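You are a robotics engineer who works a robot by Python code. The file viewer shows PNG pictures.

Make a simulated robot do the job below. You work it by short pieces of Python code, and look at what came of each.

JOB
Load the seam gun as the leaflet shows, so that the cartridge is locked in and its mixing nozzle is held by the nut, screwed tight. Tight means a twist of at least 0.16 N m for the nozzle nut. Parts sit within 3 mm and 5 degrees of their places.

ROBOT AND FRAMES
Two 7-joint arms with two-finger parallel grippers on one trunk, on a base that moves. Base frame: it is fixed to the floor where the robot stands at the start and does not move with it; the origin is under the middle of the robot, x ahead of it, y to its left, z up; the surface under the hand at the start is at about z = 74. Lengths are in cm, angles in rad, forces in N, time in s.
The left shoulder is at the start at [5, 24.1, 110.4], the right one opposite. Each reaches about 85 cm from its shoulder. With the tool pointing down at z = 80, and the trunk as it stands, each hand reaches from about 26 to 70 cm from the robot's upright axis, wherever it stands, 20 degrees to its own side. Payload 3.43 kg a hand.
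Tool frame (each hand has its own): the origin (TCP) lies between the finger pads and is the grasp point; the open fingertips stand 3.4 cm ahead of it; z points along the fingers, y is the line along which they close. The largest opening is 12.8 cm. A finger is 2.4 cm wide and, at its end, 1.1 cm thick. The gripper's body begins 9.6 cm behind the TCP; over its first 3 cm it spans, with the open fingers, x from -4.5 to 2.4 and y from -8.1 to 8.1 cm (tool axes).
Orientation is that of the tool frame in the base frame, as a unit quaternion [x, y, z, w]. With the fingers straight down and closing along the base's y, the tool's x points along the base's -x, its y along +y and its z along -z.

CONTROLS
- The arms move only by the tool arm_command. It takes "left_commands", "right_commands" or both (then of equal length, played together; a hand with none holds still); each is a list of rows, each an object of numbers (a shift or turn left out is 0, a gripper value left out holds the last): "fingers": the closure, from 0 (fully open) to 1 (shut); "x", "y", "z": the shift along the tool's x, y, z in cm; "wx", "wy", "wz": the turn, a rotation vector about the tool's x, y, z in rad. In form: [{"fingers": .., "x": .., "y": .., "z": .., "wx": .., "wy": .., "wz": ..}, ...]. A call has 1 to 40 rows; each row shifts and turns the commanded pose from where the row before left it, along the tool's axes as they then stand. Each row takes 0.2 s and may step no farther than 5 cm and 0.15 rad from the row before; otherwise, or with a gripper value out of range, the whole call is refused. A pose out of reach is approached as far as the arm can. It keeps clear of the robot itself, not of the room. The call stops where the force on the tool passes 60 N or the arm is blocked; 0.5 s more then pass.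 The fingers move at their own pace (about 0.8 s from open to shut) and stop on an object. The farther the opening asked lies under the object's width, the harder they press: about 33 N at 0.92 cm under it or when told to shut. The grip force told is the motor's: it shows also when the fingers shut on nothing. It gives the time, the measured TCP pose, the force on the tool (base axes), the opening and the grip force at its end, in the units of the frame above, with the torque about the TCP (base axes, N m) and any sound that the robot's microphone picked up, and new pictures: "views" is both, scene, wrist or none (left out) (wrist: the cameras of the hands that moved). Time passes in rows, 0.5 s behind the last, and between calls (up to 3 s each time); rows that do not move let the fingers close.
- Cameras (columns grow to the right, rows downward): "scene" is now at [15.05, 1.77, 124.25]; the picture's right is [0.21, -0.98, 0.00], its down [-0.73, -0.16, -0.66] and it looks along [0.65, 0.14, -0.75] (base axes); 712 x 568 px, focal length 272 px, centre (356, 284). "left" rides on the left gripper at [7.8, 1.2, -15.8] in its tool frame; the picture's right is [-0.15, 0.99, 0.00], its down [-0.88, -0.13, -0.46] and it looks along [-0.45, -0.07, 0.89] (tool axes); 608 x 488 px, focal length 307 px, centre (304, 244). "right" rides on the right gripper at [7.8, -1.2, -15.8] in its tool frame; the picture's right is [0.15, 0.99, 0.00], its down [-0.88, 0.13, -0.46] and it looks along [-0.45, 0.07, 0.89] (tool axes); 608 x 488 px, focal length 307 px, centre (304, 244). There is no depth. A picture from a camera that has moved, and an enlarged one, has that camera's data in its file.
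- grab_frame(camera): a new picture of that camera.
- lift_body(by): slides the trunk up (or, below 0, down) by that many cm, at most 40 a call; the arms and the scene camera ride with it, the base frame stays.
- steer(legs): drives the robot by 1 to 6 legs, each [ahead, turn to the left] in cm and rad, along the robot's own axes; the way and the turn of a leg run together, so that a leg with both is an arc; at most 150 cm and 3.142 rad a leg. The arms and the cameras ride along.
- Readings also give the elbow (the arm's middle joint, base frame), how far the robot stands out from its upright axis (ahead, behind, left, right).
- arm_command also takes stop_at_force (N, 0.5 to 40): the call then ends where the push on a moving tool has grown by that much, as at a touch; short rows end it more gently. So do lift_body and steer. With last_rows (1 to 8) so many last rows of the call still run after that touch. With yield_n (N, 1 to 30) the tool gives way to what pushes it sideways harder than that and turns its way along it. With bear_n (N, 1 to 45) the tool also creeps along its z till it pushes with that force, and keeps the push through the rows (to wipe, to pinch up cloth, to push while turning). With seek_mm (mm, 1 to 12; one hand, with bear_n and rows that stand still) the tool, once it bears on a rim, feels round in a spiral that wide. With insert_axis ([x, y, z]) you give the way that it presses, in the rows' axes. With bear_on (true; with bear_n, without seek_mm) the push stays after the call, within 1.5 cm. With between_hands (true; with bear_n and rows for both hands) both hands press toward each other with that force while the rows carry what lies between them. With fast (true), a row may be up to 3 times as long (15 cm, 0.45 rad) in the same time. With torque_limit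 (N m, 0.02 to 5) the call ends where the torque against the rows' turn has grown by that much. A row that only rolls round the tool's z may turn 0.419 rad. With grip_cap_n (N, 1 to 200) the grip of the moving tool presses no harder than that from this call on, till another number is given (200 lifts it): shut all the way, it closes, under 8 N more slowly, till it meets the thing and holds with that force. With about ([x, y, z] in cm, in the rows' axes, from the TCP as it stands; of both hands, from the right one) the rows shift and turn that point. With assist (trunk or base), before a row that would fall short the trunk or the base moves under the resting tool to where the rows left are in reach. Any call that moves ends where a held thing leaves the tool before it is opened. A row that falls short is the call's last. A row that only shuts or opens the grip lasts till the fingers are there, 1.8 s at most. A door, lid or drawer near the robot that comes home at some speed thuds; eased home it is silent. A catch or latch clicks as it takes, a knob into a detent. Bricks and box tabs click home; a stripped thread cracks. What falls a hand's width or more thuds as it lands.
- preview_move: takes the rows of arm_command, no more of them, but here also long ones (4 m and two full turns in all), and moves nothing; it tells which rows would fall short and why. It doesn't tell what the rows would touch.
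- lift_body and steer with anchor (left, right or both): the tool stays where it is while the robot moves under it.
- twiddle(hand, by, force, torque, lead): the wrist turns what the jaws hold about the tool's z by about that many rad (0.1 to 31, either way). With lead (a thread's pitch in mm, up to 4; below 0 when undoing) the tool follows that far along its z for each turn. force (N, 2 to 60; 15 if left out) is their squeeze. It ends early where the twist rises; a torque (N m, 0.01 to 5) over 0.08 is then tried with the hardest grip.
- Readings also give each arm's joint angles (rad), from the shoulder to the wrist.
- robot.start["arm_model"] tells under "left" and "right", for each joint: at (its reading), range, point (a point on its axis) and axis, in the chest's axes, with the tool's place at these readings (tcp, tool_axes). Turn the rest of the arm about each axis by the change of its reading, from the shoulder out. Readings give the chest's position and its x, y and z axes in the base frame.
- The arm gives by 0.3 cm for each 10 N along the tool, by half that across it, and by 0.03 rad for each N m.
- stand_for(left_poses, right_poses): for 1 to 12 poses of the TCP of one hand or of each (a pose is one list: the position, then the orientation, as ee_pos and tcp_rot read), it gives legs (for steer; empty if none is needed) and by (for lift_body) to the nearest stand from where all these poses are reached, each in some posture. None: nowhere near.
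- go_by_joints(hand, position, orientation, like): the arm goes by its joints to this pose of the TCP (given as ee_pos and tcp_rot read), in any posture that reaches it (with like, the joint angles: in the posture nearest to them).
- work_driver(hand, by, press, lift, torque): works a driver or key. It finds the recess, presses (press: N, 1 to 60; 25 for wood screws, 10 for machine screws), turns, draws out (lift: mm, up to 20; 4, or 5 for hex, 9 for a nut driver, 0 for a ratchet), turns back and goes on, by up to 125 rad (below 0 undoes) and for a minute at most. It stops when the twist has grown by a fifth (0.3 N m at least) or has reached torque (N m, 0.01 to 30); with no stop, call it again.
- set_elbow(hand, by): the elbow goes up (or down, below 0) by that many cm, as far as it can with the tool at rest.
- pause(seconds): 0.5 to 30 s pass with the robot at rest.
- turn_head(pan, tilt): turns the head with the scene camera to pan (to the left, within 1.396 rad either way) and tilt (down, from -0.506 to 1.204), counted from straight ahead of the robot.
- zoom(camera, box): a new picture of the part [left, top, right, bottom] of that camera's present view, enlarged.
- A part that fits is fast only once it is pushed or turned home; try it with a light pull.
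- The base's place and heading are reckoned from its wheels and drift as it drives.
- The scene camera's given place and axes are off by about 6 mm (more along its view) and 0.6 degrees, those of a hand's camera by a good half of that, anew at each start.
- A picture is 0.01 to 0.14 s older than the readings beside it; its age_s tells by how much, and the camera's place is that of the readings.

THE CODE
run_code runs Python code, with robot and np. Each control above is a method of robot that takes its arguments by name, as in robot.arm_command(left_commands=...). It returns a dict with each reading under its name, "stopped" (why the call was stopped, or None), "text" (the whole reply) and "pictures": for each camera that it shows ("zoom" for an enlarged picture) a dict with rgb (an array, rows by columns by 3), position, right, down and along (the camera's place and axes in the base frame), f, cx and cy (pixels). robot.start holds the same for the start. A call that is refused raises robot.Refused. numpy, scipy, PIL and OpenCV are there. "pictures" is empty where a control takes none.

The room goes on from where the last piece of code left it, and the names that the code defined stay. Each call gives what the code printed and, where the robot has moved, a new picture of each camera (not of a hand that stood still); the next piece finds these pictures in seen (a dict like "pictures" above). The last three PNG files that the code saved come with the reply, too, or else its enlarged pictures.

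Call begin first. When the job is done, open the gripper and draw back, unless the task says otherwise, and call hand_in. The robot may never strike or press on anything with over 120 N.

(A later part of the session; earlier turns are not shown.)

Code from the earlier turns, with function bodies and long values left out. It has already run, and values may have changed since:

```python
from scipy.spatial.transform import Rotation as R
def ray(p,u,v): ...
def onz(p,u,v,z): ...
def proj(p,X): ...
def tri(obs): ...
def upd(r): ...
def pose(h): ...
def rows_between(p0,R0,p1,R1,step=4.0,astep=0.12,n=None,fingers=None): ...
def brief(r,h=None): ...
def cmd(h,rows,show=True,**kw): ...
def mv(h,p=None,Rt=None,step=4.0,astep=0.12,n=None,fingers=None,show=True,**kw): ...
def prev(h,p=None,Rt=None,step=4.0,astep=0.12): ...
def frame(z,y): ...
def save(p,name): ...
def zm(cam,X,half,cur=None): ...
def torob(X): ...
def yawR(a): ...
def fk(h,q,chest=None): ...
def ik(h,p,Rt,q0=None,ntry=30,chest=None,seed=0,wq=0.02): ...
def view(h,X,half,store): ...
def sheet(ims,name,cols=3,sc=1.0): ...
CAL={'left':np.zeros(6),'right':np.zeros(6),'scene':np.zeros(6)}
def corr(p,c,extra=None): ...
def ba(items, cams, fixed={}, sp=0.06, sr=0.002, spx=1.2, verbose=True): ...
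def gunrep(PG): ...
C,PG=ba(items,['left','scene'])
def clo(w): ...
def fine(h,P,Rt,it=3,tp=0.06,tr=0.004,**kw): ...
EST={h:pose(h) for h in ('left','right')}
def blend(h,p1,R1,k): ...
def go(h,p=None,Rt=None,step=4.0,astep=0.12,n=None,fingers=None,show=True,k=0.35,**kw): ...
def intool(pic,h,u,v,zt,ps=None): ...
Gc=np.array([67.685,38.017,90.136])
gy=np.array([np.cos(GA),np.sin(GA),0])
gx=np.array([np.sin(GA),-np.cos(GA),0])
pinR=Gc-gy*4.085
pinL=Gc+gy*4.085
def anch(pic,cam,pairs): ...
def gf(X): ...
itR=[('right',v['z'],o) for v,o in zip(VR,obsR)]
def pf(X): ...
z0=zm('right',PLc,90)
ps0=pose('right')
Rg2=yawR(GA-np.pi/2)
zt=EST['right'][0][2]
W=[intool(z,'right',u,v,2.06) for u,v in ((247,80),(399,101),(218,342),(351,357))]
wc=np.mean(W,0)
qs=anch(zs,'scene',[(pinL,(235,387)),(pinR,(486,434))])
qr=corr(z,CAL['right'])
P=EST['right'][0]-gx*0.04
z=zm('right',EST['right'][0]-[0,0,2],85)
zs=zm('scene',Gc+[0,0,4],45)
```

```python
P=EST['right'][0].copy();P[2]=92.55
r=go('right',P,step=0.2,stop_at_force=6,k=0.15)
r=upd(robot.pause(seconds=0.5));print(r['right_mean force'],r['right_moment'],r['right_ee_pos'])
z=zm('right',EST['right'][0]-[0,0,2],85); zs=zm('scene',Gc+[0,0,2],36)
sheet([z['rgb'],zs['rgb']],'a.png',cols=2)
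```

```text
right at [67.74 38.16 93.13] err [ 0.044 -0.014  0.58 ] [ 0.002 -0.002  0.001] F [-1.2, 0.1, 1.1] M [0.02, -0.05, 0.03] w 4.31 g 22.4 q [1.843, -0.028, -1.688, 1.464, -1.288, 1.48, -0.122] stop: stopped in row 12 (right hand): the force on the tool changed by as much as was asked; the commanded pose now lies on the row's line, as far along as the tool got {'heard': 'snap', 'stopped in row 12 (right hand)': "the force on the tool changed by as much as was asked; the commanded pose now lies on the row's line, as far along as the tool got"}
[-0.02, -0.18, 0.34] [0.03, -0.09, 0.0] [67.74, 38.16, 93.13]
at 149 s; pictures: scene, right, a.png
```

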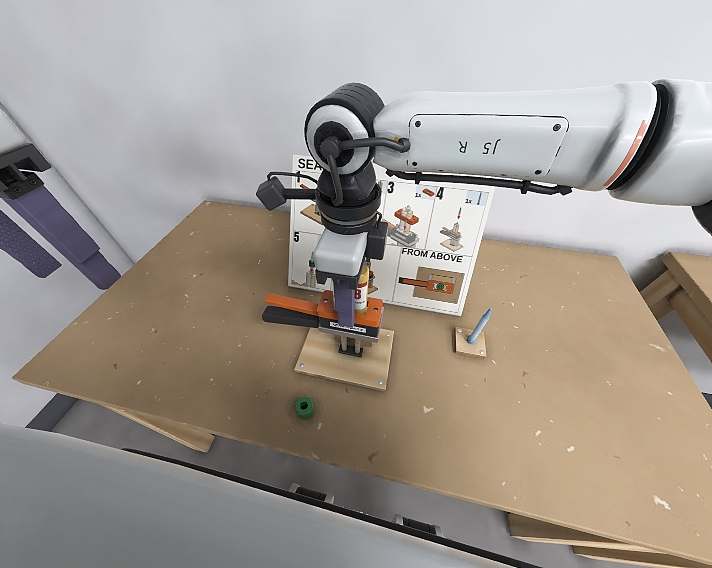

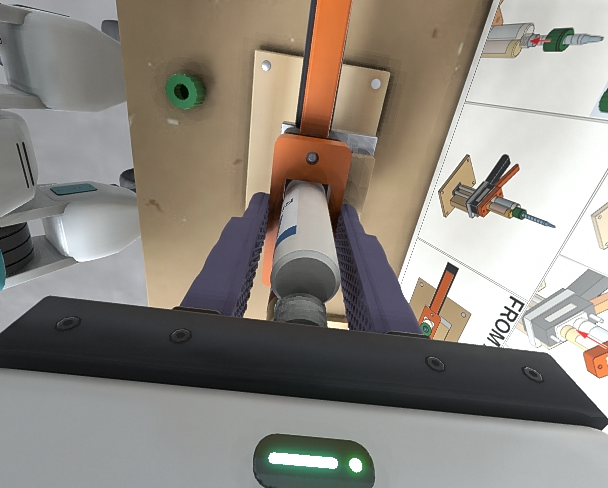

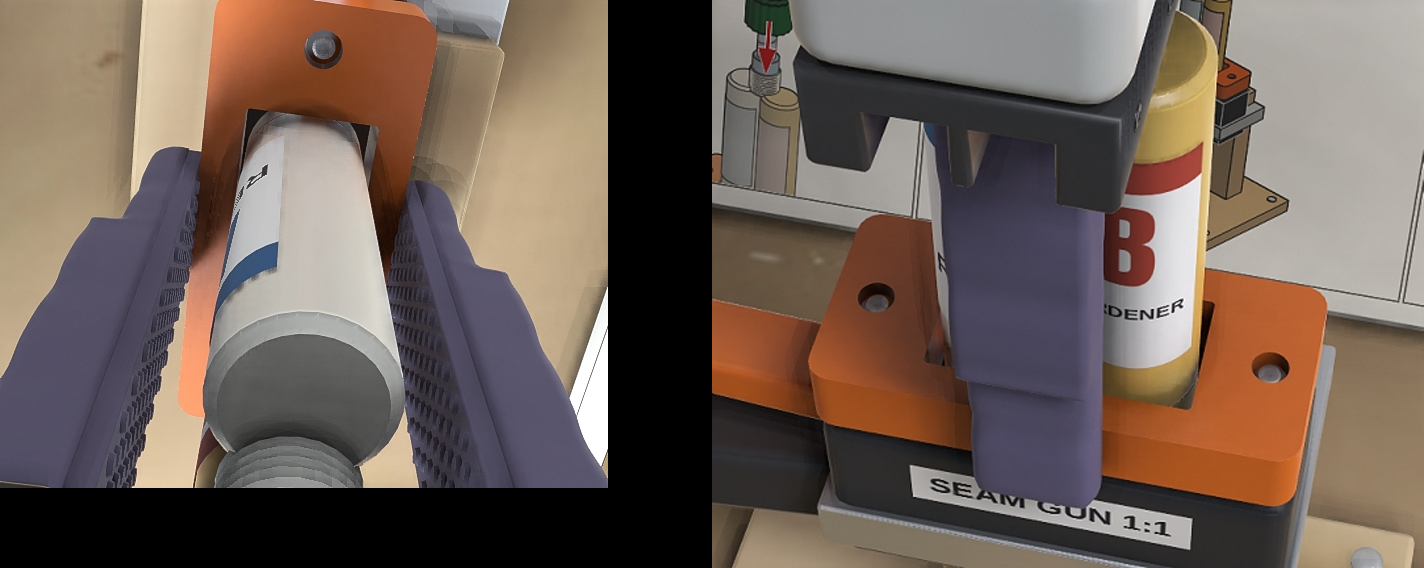

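```python
P0=EST['right'][0].copy()
r=go('right',P0+[0,0,0.4],step=0.05,stop_at_force=3)
print(r['right_ee_pos'],r['right_wrist_force'])
r=go('right',P0-[0,0,0.3],step=0.05,stop_at_force=8)
print(r['right_ee_pos'],r['right_wrist_force'])
```

```text
right at [67.74 38.16 93.13] err [ 0.   0.  -0.4] [0. 0. 0.] F [-0.8, 0.7, -0.3] M [0.03, -0.09, -0.01] w 4.31 g 22.6 q [1.843, -0.028, -1.688, 1.464, -1.288, 1.48, -0.122] stop: stopped in row 6 (right hand): the force on the tool changed by as much as was asked; the commanded pose now lies on the row's line, as far along as the tool got {'stopped in row 6 (right hand)': "the force on the tool changed by as much as was asked; the commanded pose now lies on the row's line, as far along as the tool got"}
[67.74, 38.16, 93.13] [-0.8, 0.7, -0.3]
right at [67.74 38.16 93.13] err [0.  0.  0.3] [-0.003  0.    -0.002] F [-0.4, 0.4, 5.9] M [0.01, 0.01, 0.03] w 4.31 g 22.3 q [1.843, -0.03, -1.688, 1.463, -1.288, 1.48, -0.122] stop: None {}
[67.74, 38.16, 93.13] [-0.4, 0.4, 5.9]
at 153 s; pictures: scene
```

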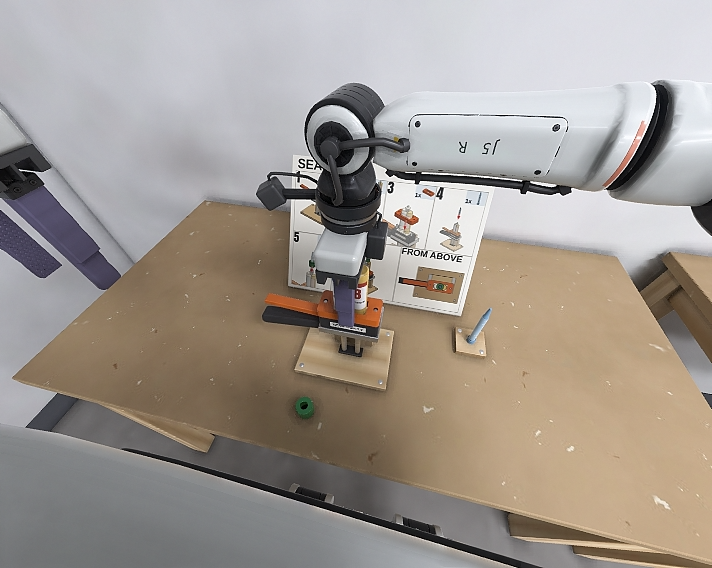

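```python
r=go('right',EST['right'][0]+[0,0,0.2],n=1)
r=go('right',fingers=clo(6.2),n=1)
P=EST['right'][0].copy();P[2]=108
r=go('right',P,step=2.5)
VT=[];view('right',[Gc[0],Gc[1],96],75,VT)
zs=zm('scene',Gc+[0,0,6],50)
s=corr(robot.grab_frame(camera='scene')['pictures']['scene'],CAL['scene'])
NZ=onz(s,472,339,75.2);print(NZ)
zs3=zm('scene',NZ+[0,0,4],38)
sheet([zs['rgb'],zs3['rgb']],'b.png',cols=2)
VN=[]
r=go('right',[68,22,106])
for P,Rt in (([NZ[0],NZ[1],96],yawR(-0.16)),([NZ[0]-1,NZ[1],96],yawR(1.3)),(NZ+[-10,0,13],yawR(1.3)*R.from_rotvec([0,-0.6,0]))):
    if 'every row' not in prev('right',P,Rt)['text']: continue
    r=go('right',P,Rt); robot.pause(seconds=0.5); view('right',NZ+[0,0,5],62,VN)
sheet([VT[0]['z']['rgb']]+[v['z']['rgb'] for v in VN],'a.png',cols=2)
```

```text
right at [67.74 38.16 93.13] err [ 0.     0.    -0.005] [-0.     0.001 -0.001] F [-0.1, -0.2, 1.9] M [0.04, -0.1, 0.04] w 4.31 g 22.1 q [1.843, -0.03, -1.688, 1.463, -1.288, 1.48, -0.122] stop: None {}
right at [67.59 38.19 92.94] err [-0.15   0.03  -0.193] [-0.     0.001 -0.001] F [0.4, -0.4, -0.2] M [0.02, 0.0, -0.01] w 6.22 g 0.1 q [1.841, -0.028, -1.689, 1.464, -1.29, 1.478, -0.12] stop: None {'left_mean force': [-0.14, -0.24, -0.29], 'right_mean force': [-0.12, -0.16, 0.83]}
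right at [ 67.64  37.95 107.84] err [-0.047 -0.22  -0.16 ] [-0.     0.001 -0.   ] F [-0.6, 0.1, -0.2] M [0.0, 0.01, -0.02] w 6.22 g 0.2 q [2.056, -0.063, -1.501, 1.243, -1.121, 1.752, -0.22] stop: None {}
[71.966 12.81  75.2  ]
right at [ 68.13  22.04 105.89] err [ 0.13  0.04 -0.11] [ 0.001 -0.001 -0.   ] F [0.8, 0.7, -0.5] M [-0.03, -0.01, 0.0] w 6.22 g 0.1 q [2.0, 0.405, -1.534, 1.585, -1.169, 1.761, -0.36] stop: None {}
every row is in reach
right at [72.1  12.8  95.93] err [ 0.134 -0.01  -0.07 ] [ 0.002  0.001 -0.001] F [0.6, 1.1, -0.2] M [-0.04, -0.02, 0.02] w 6.22 g 0.0 q [1.838, 0.599, -1.66, 1.597, -1.347, 1.627, -0.593] stop: None {}
every row is in reach
right at [70.93 12.89 96.08] err [-0.036  0.08   0.08 ] [ 0.006 -0.001  0.002] F [-0.6, -0.8, -0.3] M [0.01, -0.01, -0.01] w 6.22 g 0.1 q [1.768, 0.63, -1.559, 1.649, -1.398, 1.679, -2.021] stop: None {}
every row is in reach
right at [62.33 12.87 88.23] err [0.364 0.06  0.03 ] [ 0.005  0.018 -0.002] F [0.4, -1.3, 0.4] M [0.03, -0.03, -0.01] w 6.22 g 0.0 q [1.66, 0.852, -1.794, 2.508, -2.232, 1.552, -1.344] stop: None {'right hand out of reach, approached as far as the arm can': 'row 6 (row 6: joint 4 at its end (1 is at the shoulder); short by 0.3 cm and 0.017 rad)'}
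at 164 s; pictures: scene, right, b.png, a.png
```

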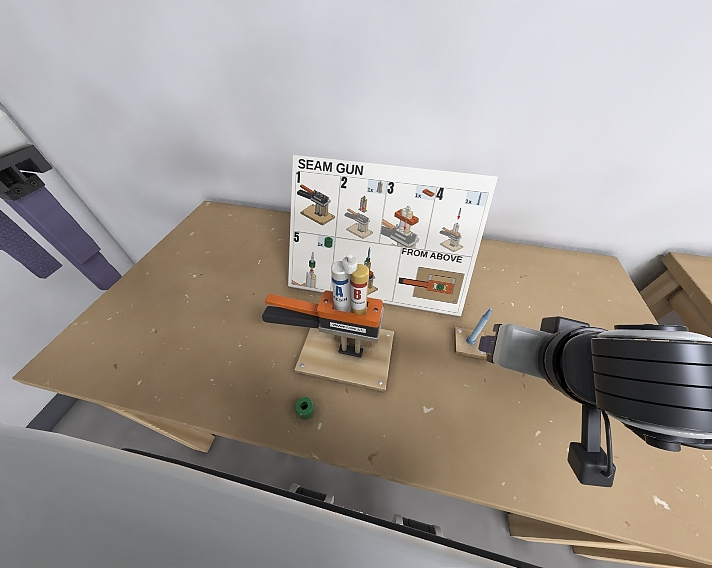

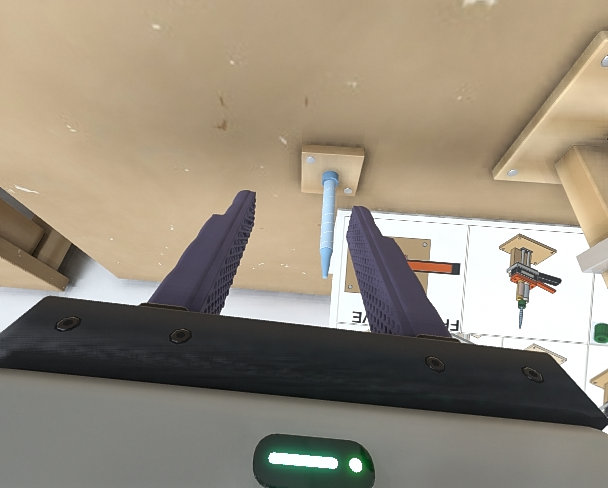

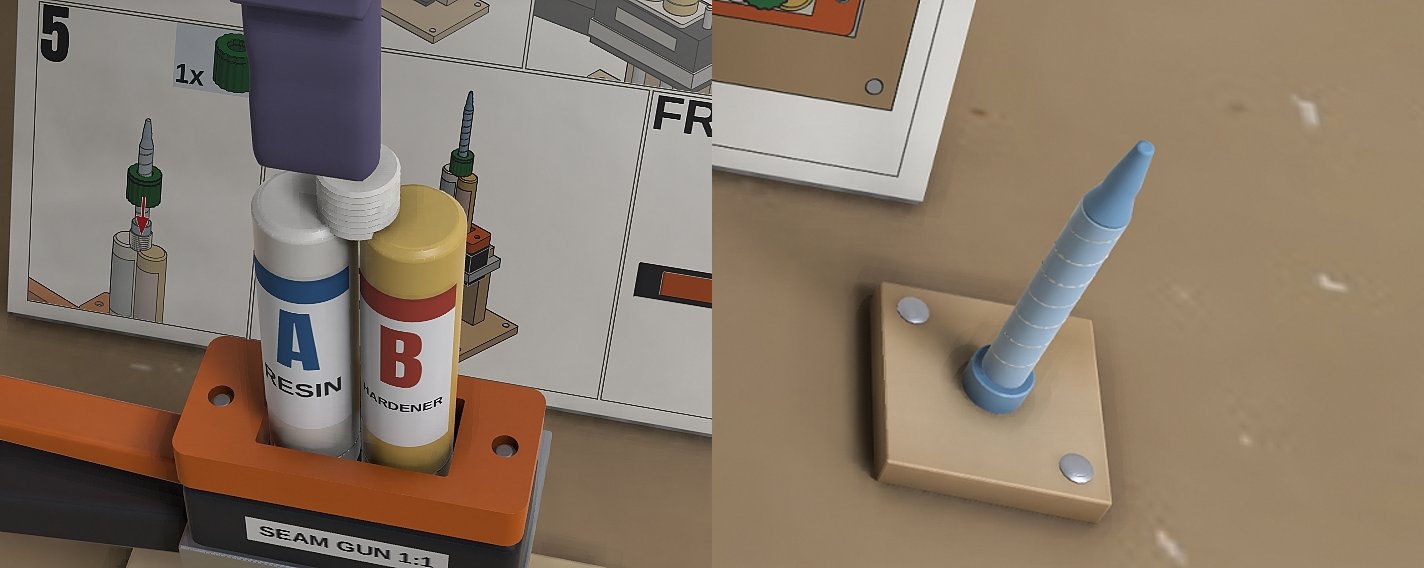

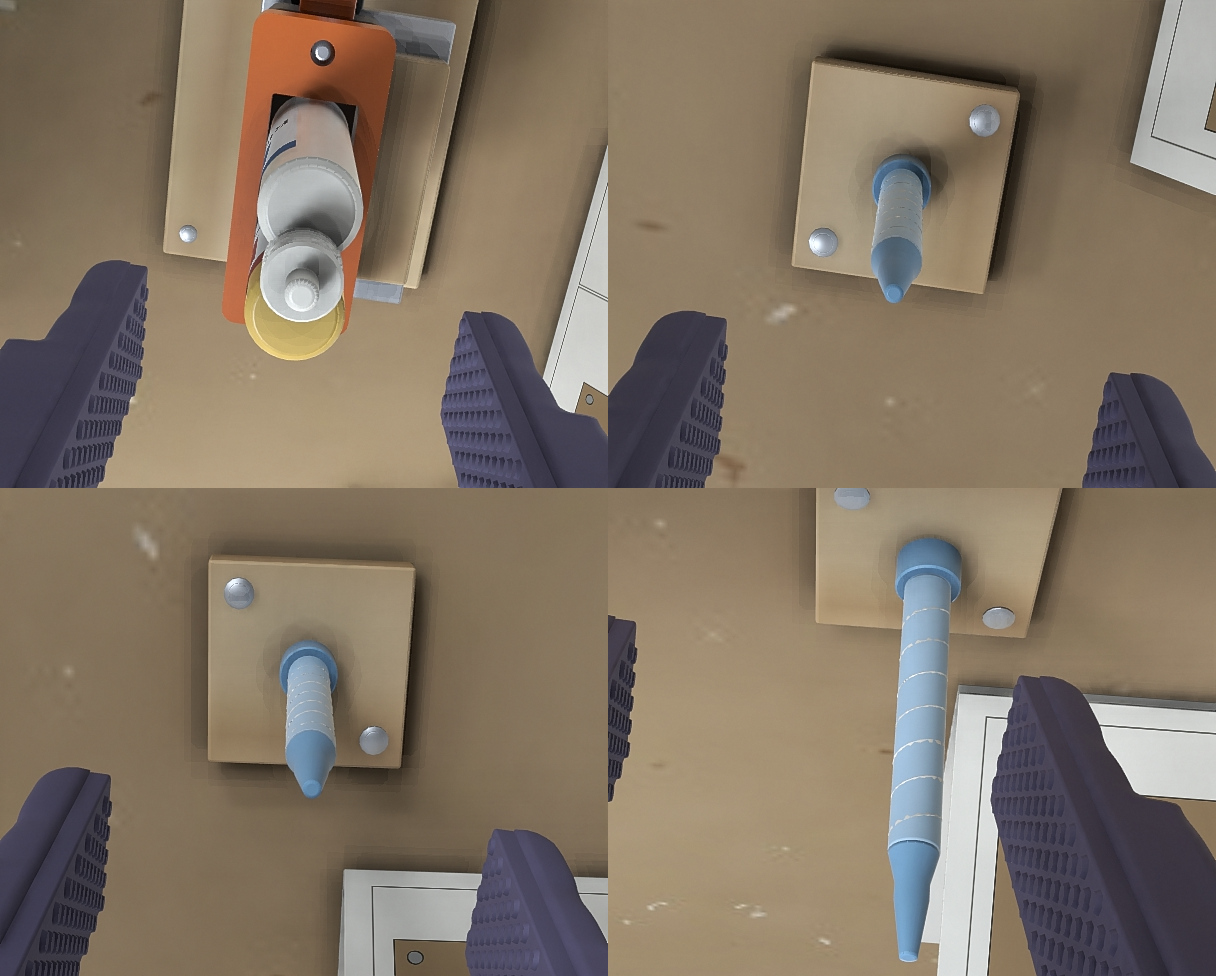

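```python
itN=[('right',VN[0]['z'],dict(ntip=(285,295),ncol=(294,187),sA=(376,120),sB=(215,242))),
('right',VN[1]['z'],dict(ntip=(312,301),ncol=(308,186),sA=(374,252),sB=(239,105))),
('right',VN[2]['z'],dict(ntip=(300,469),ncol=(320,98),sA=(390,130),sB=(244,9))),
('scene',zs3,dict(ntip=(433,146),ncol=(290,372),sA=(201,309),sB=(364,467))),
('right',VT[0]['z'],dict(pinL=(322,53),sFR=(187,233)))]
C,PN=ba(itR+itN,['right'],fixed=dict(pinL=pinL,sFR=PG['sFR']),sp=0.08);CAL['right']=C['right']
q=corr(VN[2]['z'],CAL['right'])
def onaxis(q,u,v,X):
    o,d=ray(q,u,v);t=((X[:2]-o[:2])@d[:2])/(d[:2]@d[:2]);return o+t*d
for n,a,b in (('collar',(288,92),(354,96)),('tube low',(295,110),(343,112)),('tube top',(279,358),(332,362)),('cone mid',(285,395),(322,397)),('tip',(290,466),(310,467))):
    A,B=onaxis(q,*a,PN['ntip']),onaxis(q,*b,PN['ntip']);print(n,np.linalg.norm(A-B),(A+B)/2)
print('spigot',gf(onz(corr(VT[0]['z'],CAL['right']),302,296,101.7)))
```

```text
chi2 22.237107729100043 dof 78
right [0.154 0.002 0.333] [-0.005 -0.004  0.   ] sd [0.072 0.083 0.136 0.002 0.002 0.003]
[[-0.024 -0.019  0.012 -0.     0.     0.   ]
 [-0.011 -0.016 -0.004 -0.     0.     0.   ]
 [-0.031 -0.03   0.001 -0.     0.    -0.001]
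 [ 0.056  0.031 -0.024  0.001 -0.001 -0.   ]
 [-0.018  0.013  0.009  0.     0.     0.   ]
 [ 0.028  0.022  0.006  0.    -0.     0.   ]
 [ 0.028 -0.02  -0.015 -0.001 -0.     0.   ]
 [-0.012  0.051 -0.011  0.001  0.     0.   ]
 [-0.024  0.007 -0.005  0.     0.     0.   ]
 [ 0.008 -0.038  0.032 -0.001 -0.001 -0.   ]
 [ 0.002 -0.106  0.018 -0.002  0.    -0.   ]]
FL [ 67.041 -16.585  75.643] [0.058 0.052 0.141]
FR [ 67.774 -19.223  75.638] [0.06  0.052 0.142]
NL [ 61.83  -18.03   75.633] [0.054 0.05  0.134]
NR [ 62.559 -20.663  75.627] [0.054 0.052 0.136]
hF [ 68.719 -17.519  75.639] [0.063 0.052 0.144]
hN [ 60.86  -19.73   75.618] [0.055 0.052 0.133]
ncol [71.671 13.105 75.999] [0.088 0.069 0.163]
ntip [71.648 13.083 86.482] [0.078 0.063 0.127]
sA [74.094 14.817 75.176] [0.094 0.07  0.169]
sB [69.272 11.38  75.159] [0.086 0.072 0.166]
collar 1.7038808001495196 [71.621 13.115 75.982]
tube low 1.2271230056607927 [71.632 13.086 76.539]
tube top 1.200416621870303 [71.632 13.073 83.828]
cone mid 0.8233142595499909 [71.639 13.07  84.741]
tip 0.431132254844754 [71.645 13.074 86.448]
spigot [ -0.03    0.242 101.7  ]
at 164 s; pictures: none, as the robot has not moved
```

```python
NZ=np.array([71.65,13.09,75.05])
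r=go('right',[66,12.5,95],yawR(1.3))
r=go('right',[NZ[0],NZ[1],94],Rg2,fingers=clo(4.0))
r=go('right',[NZ[0],NZ[1],91],Rg2,step=1.5)
r=upd(robot.pause(seconds=1.5))
v=view('right',NZ+[0,0,6],62,VN)
```

```text
right at [66.22 12.52 95.09] err [0.22 0.02 0.09] [0.001 0.01  0.004] F [-0.6, -0.7, -0.3] M [0.04, -0.02, -0.01] w 6.22 g 0.1 q [1.777, 0.731, -1.576, 1.857, -1.377, 1.66, -1.918] stop: None {}
right at [71.84 12.99 94.02] err [ 0.19 -0.1   0.02] [-0.001  0.004 -0.004] F [0.5, -0.7, 0.3] M [-0.04, 0.0, 0.0] w 3.96 g 0.0 q [1.798, 0.602, -1.679, 1.623, -1.382, 1.587, -0.567] stop: None {}
right at [71.69 13.14 90.95] err [ 0.04  0.05 -0.05] [-0.001  0.004 -0.001] F [0.3, -0.5, 0.6] M [0.03, 0.03, 0.01] w 3.96 g 0.1 q [1.747, 0.609, -1.7, 1.644, -1.428, 1.534, -0.56] stop: None {}
at 171 s; pictures: scene, right, 276_zoom.png
```

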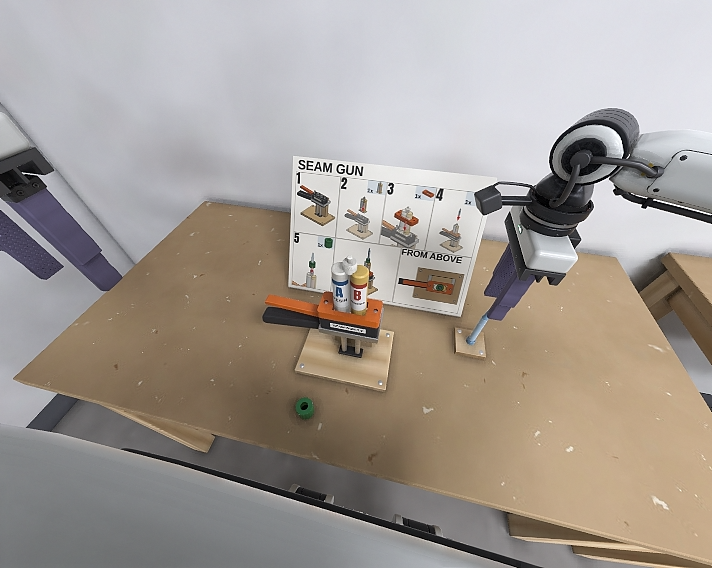

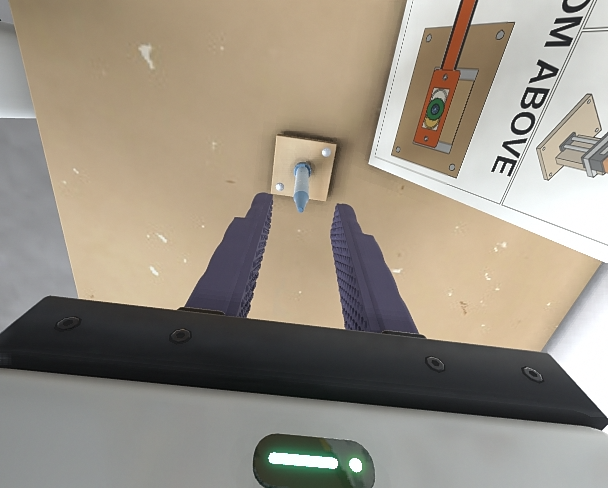

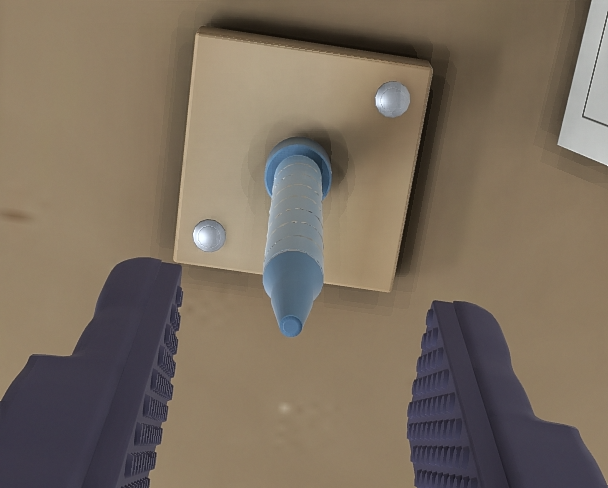

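```python
zt=EST['right'][0][2]
t=intool(v['z'],'right',291,326,zt-86.48);c=intool(v['z'],'right',298,174,zt-76.0);print(t,c)
print('plate centre line with new cal',(intool(z0,'right',327,63,2.06,ps0)+intool(z0,'right',277,388,2.06,ps0))/2)
P=EST['right'][0]+EST['right'][1].apply([t[0],t[1],0]);P[2]=81.5
r=go('right',P,Rg2,step=1.0,stop_at_force=3)
r=go('right',fingers=clo(2.0),n=1)
v=view('right',NZ+[0,0,6],75,VN)
```

```text
[-0.051 -0.201  4.503] [ 0.042 -0.162 14.983]
plate centre line with new cal [-0.148 -0.112  2.06 ]
right at [71.58 13.06 81.51] err [ 0.123 -0.03   0.01 ] [-0.001  0.004 -0.001] F [0.2, 0.0, 0.1] M [0.0, 0.02, -0.01] w 3.96 g 0.0 q [1.616, 0.599, -1.803, 1.646, -1.546, 1.365, -0.543] stop: None {}
right at [71.58 13.06 81.51] err [ 0.08  -0.02   0.007] [-0.001  0.003 -0.   ] F [-0.2, -0.3, 0.4] M [0.02, -0.02, 0.01] w 1.99 g 0.0 q [1.616, 0.599, -1.803, 1.644, -1.546, 1.365, -0.543] stop: None {'left_mean force': [0.05, -0.32, -0.07], 'right_mean force': [-0.1, 0.23, 0.21]}
at 177 s; pictures: scene, right, 281_zoom.png
```

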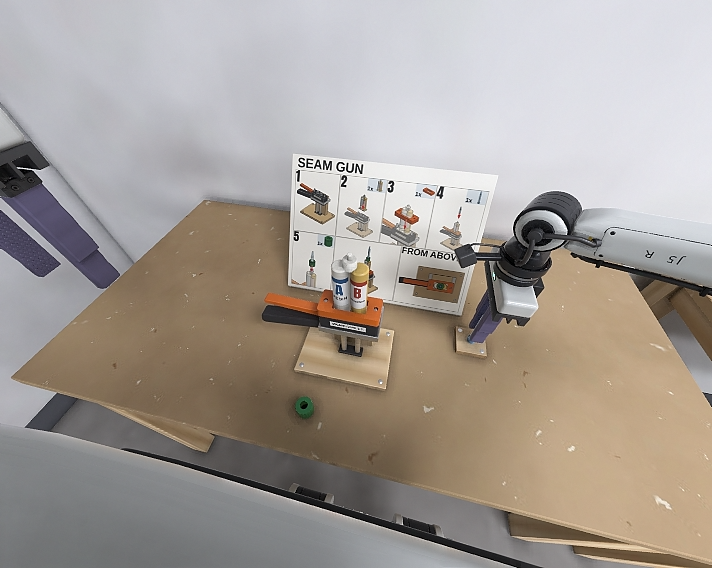

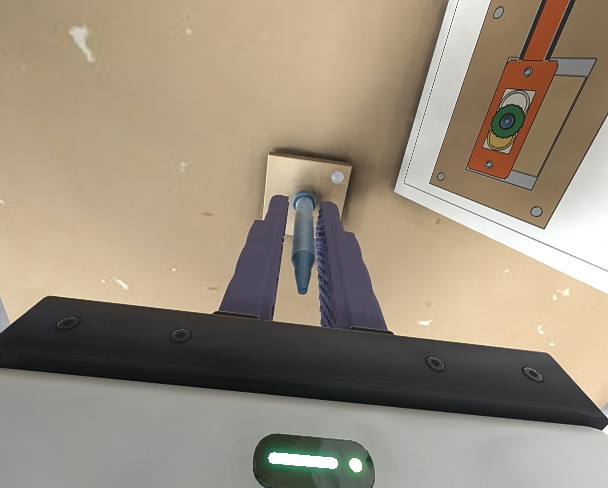

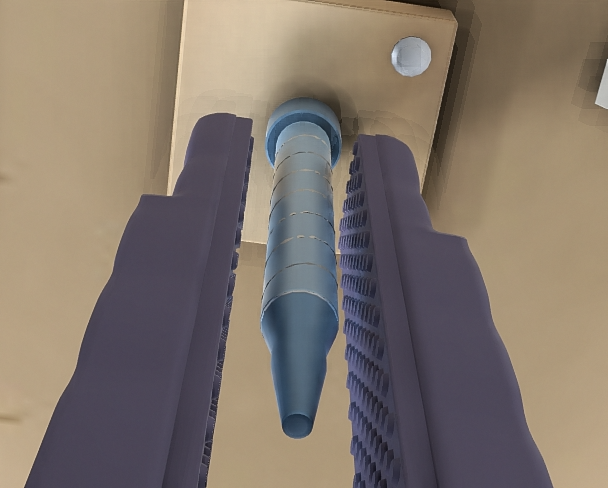

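```python
zt=EST['right'][0][2]
t=intool(v['z'],'right',297,426,zt-86.48);c=intool(v['z'],'right',304,143,zt-76.0);print(t,c)
dy=(t[1]+c[1])/2+0.11
r=go('right',EST['right'][0]+EST['right'][1].apply([0,dy,0]),n=1,k=0)
r=go('right',fingers=1.0,n=1,grip_cap_n=14)
r=go('right',n=2)
zN=EST['right'][0][2]
r=go('right',EST['right'][0]+[0,0,2.0],step=0.25,stop_at_force=8)
z=zm('right',EST['right'][0],75);zs3=zm('scene',NZ+[0,0,3],30)
sheet([z['rgb'],zs3['rgb']],'a.png',cols=2)
```

```text
[-0.053  0.066 -4.974] [0.024 0.14  5.506]
right at [71.79 12.97 81.57] err [ 0.052 -0.068  0.065] [-0.     0.002 -0.   ] F [0.2, -0.5, -0.3] M [0.0, 0.03, 0.0] w 1.99 g 0.0 q [1.614, 0.593, -1.801, 1.635, -1.545, 1.365, -0.548] stop: None {}
right at [71.74 12.98 81.56] err [ 0.002 -0.058  0.055] [-0.002  0.003 -0.   ] F [-1.3, 0.0, 0.1] M [0.03, 0.05, 0.02] w 1.15 g 14.6 q [1.614, 0.593, -1.801, 1.634, -1.543, 1.367, -0.55] stop: None {'left_mean force': [-0.18, 0.18, -0.09], 'right_mean force': [-0.25, 0.06, 0.01]}
right at [71.74 12.98 81.56] err [ 0.001 -0.038  0.036] [-0.001  0.002 -0.   ] F [-0.7, -0.9, 0.1] M [-0.03, 0.02, -0.01] w 1.15 g 14.7 q [1.614, 0.593, -1.801, 1.634, -1.543, 1.367, -0.55] stop: None {'left_mean force': [0.14, -0.23, 0.3], 'right_mean force': [0.2, 0.39, 0.15]}
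right at [71.71 13.05 83.48] err [-0.029  0.046 -0.057] [-0.001  0.001 -0.   ] F [-0.9, 0.3, 0.0] M [0.03, -0.02, -0.01] w 1.15 g 14.8 q [1.644, 0.599, -1.782, 1.642, -1.518, 1.401, -0.552] stop: None {}
at 181 s; pictures: scene, right, a.png
```

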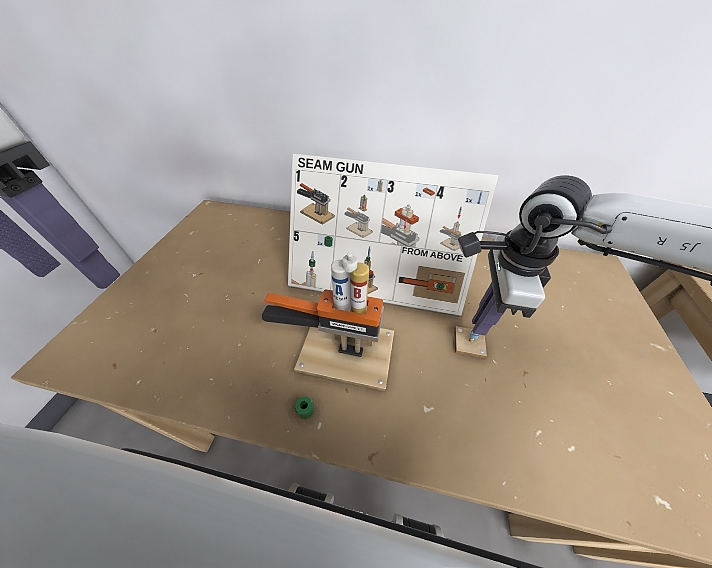

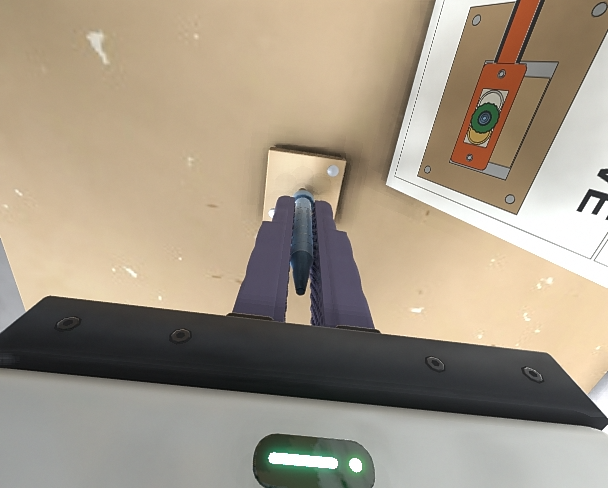

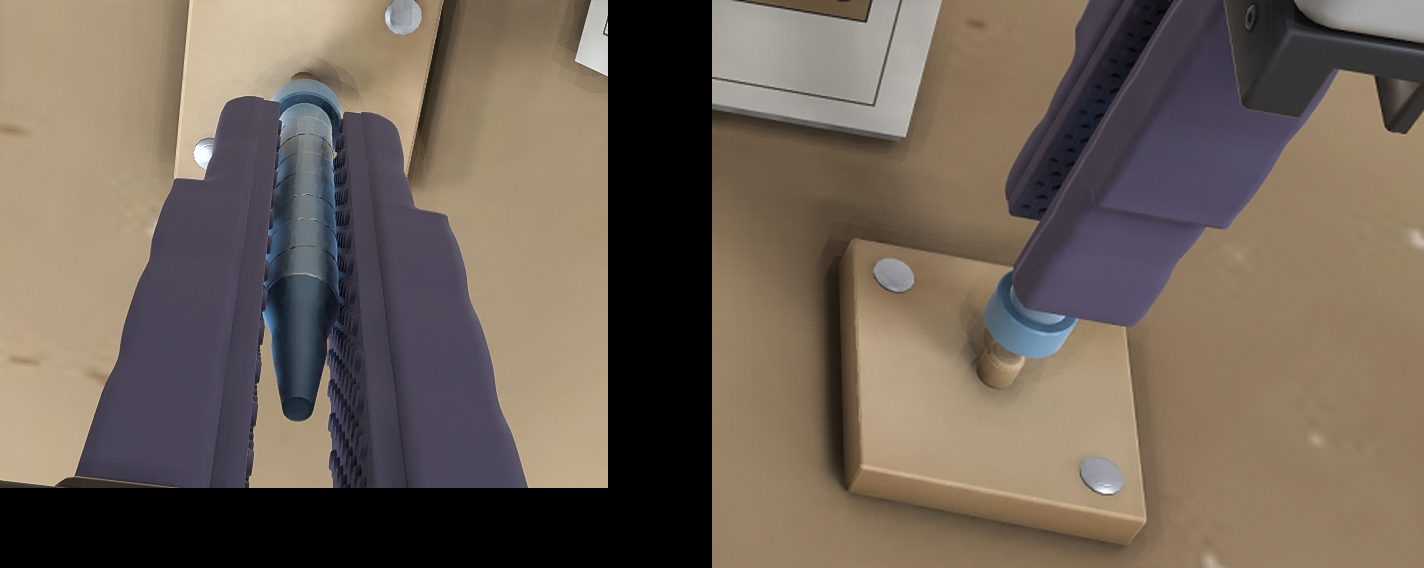

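```python
r=go('right',[71,14,110.5])
tgt=np.array([67.70,38.19,0])
r=go('right',[tgt[0],tgt[1],110.5],Rg2,step=3)
r=go('right',[tgt[0],tgt[1],108.8],Rg2,step=0.5,stop_at_force=3)
SP=np.array([Gc[0],Gc[1],101.7])
z=zm('right',SP,41);zs=zm('scene',SP,24)
sheet([z['rgb'],zs['rgb']],'a.png',cols=2)
```

```text
right at [ 71.07  13.93 110.47] err [ 0.07 -0.07 -0.03] [ 0.002  0.001 -0.   ] F [0.3, 0.2, -0.4] M [0.03, 0.02, -0.01] w 1.15 g 14.3 q [2.112, 0.489, -1.632, 1.382, -1.126, 1.848, -0.644] stop: None {}
right at [ 67.54  38.08 110.5 ] err [-0.16 -0.11  0.  ] [ 0.003 -0.     0.001] F [0.4, -0.4, -1.1] M [0.0, 0.0, -0.01] w 1.15 g 14.9 q [2.152, -0.08, -1.557, 1.178, -1.016, 1.751, -0.269] stop: None {}
right at [ 67.54  38.37 108.65] err [-0.16  0.18 -0.15] [ 0.003 -0.003  0.001] F [-0.1, 0.0, 0.1] M [0.02, 0.01, 0.0] w 1.15 g 14.4 q [2.126, -0.068, -1.571, 1.22, -1.035, 1.714, -0.253] stop: None {}
at 186 s; pictures: scene, right, a.png
```

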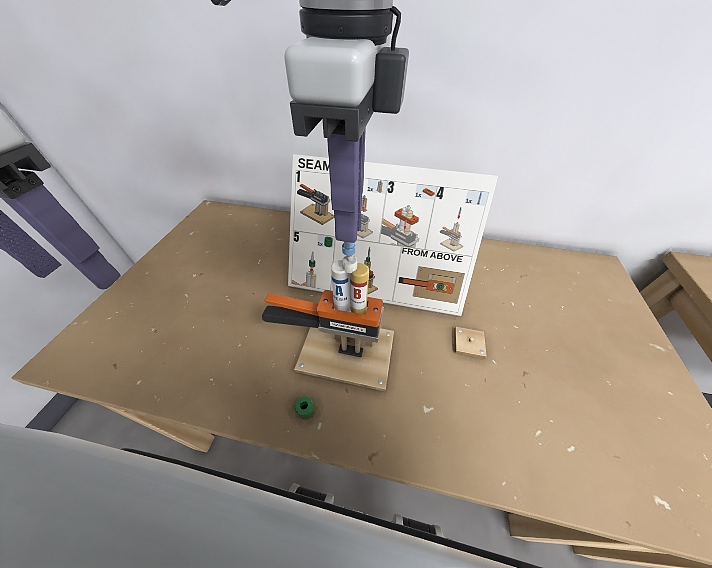

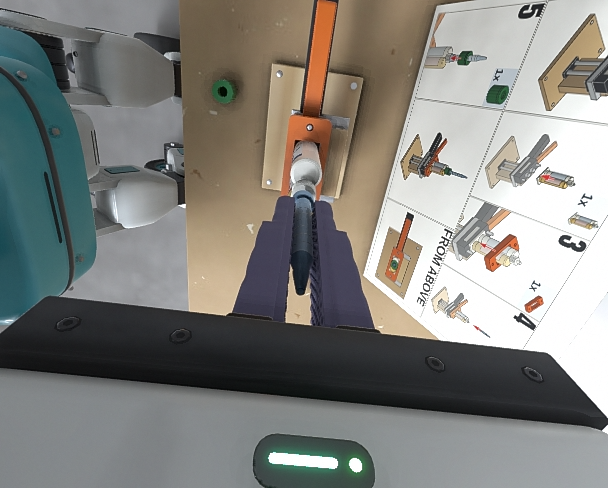

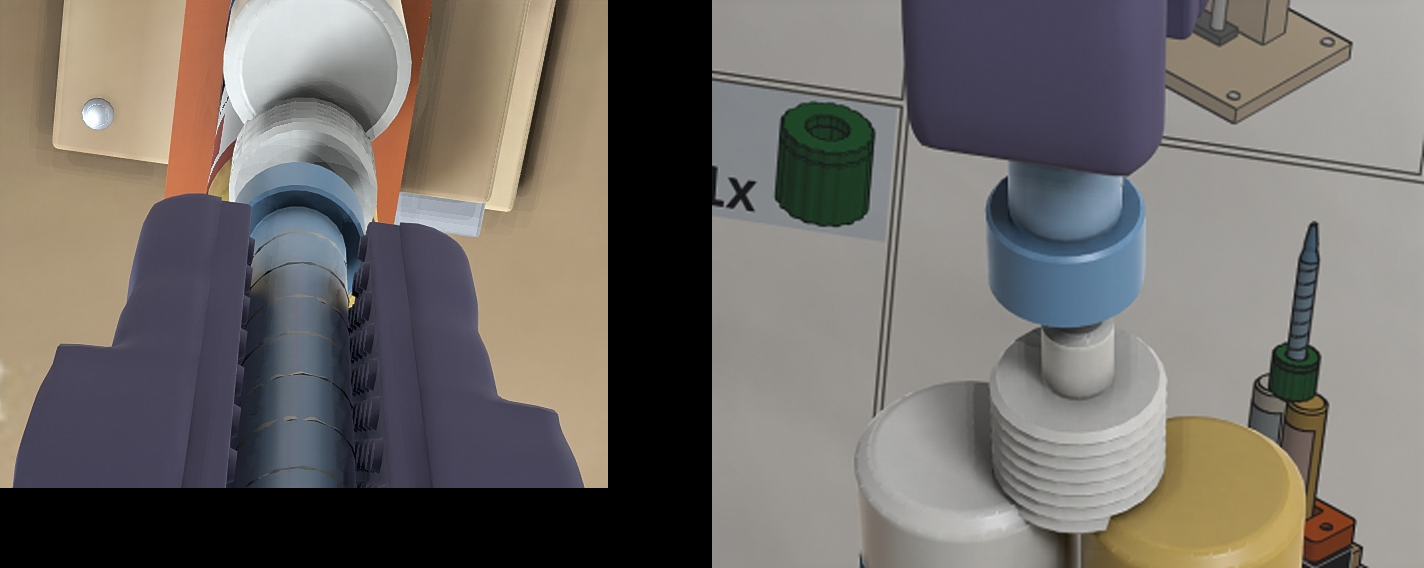

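```python
def axis_xy(obs):
    A=[];b=[]
    for q,u,v in obs:
        o,d=ray(q,u,v);n=np.array([-d[1],d[0]]);n/=np.linalg.norm(n);A.append(n);b.append(n@o[:2])
    return np.linalg.lstsq(np.array(A),np.array(b),rcond=None)[0]
qs=corr(zs,CAL['scene']);qr=corr(z,CAL['right'])
a=axis_xy([(qs,354.5,245),(qr,303,238)]);b=axis_xy([(qs,366.5,385),(qr,303.5,195)])
d=np.r_[b-a,0];print(a,b,d@gx,d@gy)
r=go('right',EST['right'][0]+d-[0,0,0.25],n=2,k=0)
z=zm('right',SP,41);zs=zm('scene',SP,24)
sheet([z['rgb'],zs['rgb']],'a.png',cols=2)
```

```text
[67.741 38.124] [67.741 38.016] 0.01747456920601155 -0.10651632394308641
right at [ 67.77  38.1  108.48] err [ 0.126 -0.045 -0.017] [ 0.003 -0.001 -0.001] F [0.4, 0.1, 0.0] M [0.0, 0.03, -0.01] w 1.15 g 14.5 q [2.122, -0.063, -1.573, 1.229, -1.037, 1.709, -0.251] stop: None {}
at 187 s; pictures: scene, a.png
```

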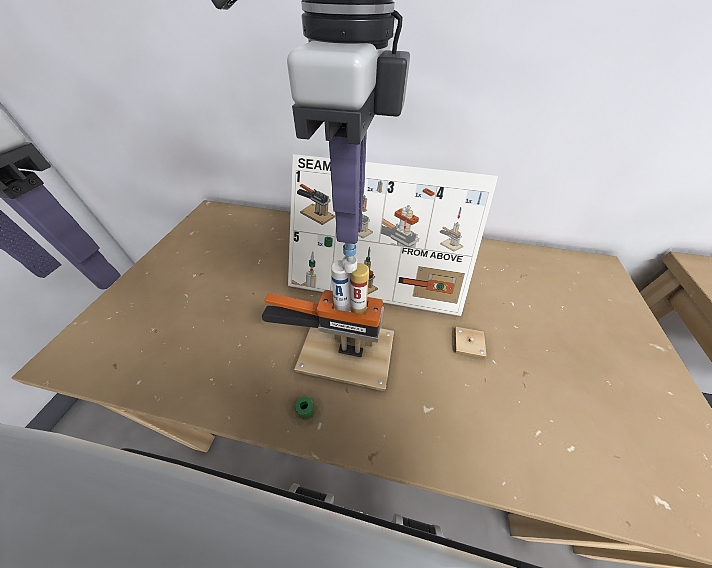

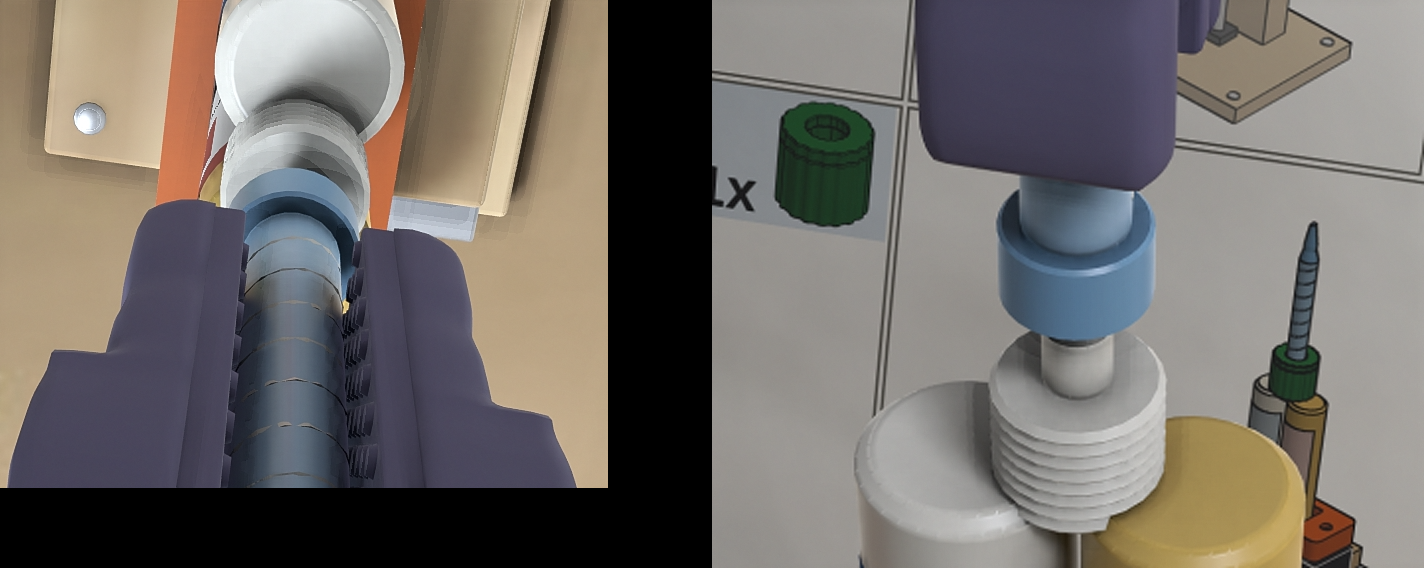

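```python
r=go('right',EST['right'][0]-[0,0,1.7],step=0.12,stop_at_force=5,k=0)
r=upd(robot.pause(seconds=0.5));print(r['right_mean force'],r['right_moment'],r['right_ee_pos'])
z=zm('right',SP,41);zs=zm('scene',SP,24)
sheet([z['rgb'],zs['rgb']],'a.png',cols=2)
```

```text
right at [ 67.6   38.2  107.62] err [-0.044  0.055  0.823] [ 0.002 -0.002 -0.001] F [-0.2, -0.6, -0.4] M [-0.01, 0.02, 0.01] w 1.15 g 14.5 q [2.11, -0.059, -1.578, 1.248, -1.044, 1.695, -0.244] stop: stopped in row 10 (right hand): the force on the tool changed by as much as was asked; the commanded pose now lies on the row's line, as far along as the tool got {'stopped in row 10 (right hand)': "the force on the tool changed by as much as was asked; the commanded pose now lies on the row's line, as far along as the tool got"}
[-0.02, 0.21, -0.56] [-0.02, -0.03, 0.01] [67.6, 38.2, 107.62]
at 190 s; pictures: scene, right, a.png
```

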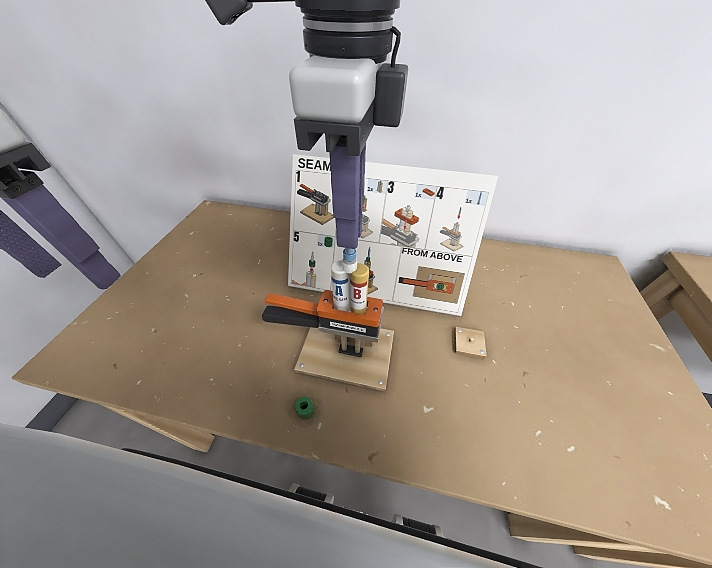

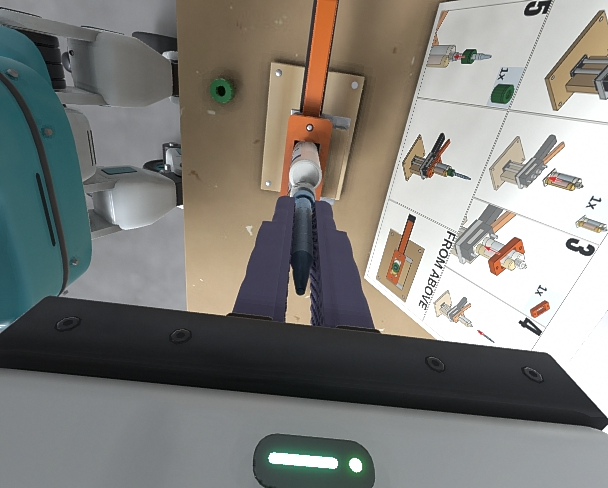

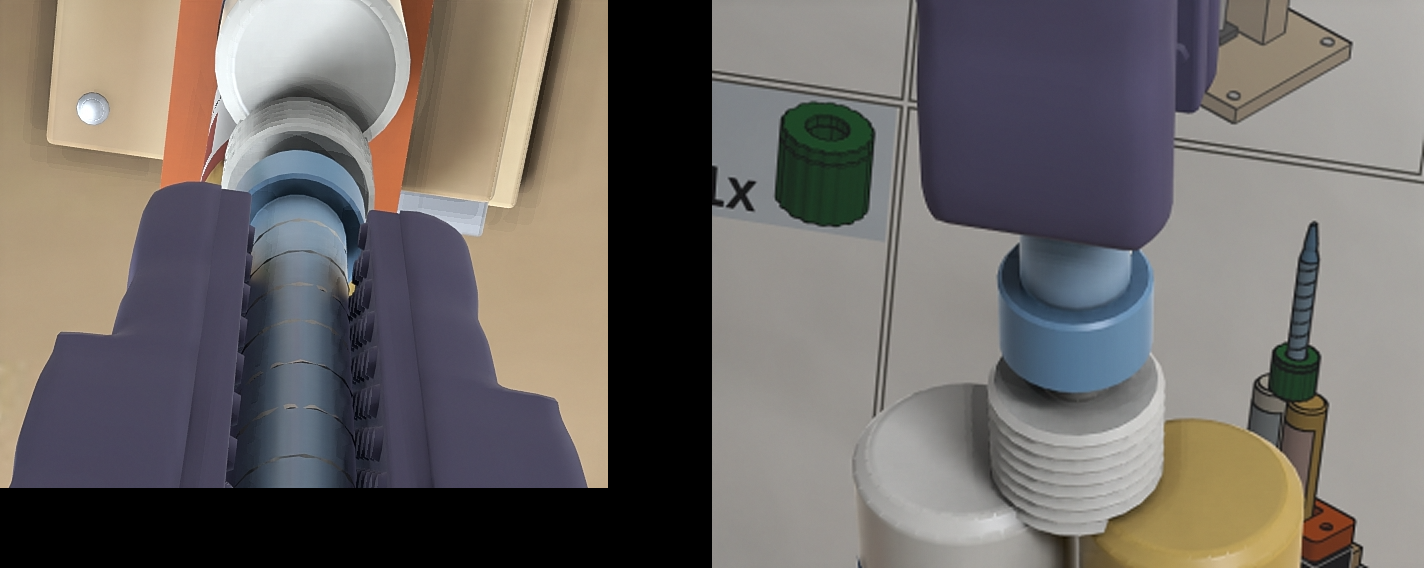

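```python
r=go('right',fingers=1.0,n=2,grip_cap_n=25)
for i in range(5):
    r=go('right',EST['right'][0]-[0,0,0.15],n=1,k=0,show=False)
    r2=upd(robot.pause(seconds=0.5));print(r2['right_ee_pos'],r2['right_mean force'],r2['right_moment'],r.get('heard'),r2.get('heard'))
    if r2['right_mean force'][2]>11: break
z=zm('right',SP,41);zs=zm('scene',SP,24)
sheet([z['rgb'],zs['rgb']],'a.png',cols=2)
```

```text
right at [ 67.6   38.2  107.62] err [0. 0. 0.] [0. 0. 0.] F [1.0, 0.0, -0.2] M [-0.02, -0.01, 0.02] w 1.09 g 21.3 q [2.11, -0.059, -1.578, 1.248, -1.045, 1.695, -0.244] stop: None {'left_mean force': [-0.03, 0.13, -0.35], 'right_mean force': [0.2, -0.2, 0.09]}
[67.59, 38.2, 107.62] [-0.09, -0.16, 2.5] [0.02, -0.01, 0.0] None None
[67.58, 38.0, 107.75] [0.2, -0.13, 5.25] [-0.02, 0.02, 0.02] None None
[67.54, 38.17, 107.5] [0.6, -0.25, 7.36] [-0.04, -0.01, -0.02] None None
[67.59, 38.11, 107.5] [0.45, -0.58, 8.16] [-0.04, -0.04, -0.01] None None
[67.65, 38.1, 107.22] [0.1, -0.54, 6.24] [-0.01, 0.04, -0.01] None None
at 195 s; pictures: scene, right, a.png
```

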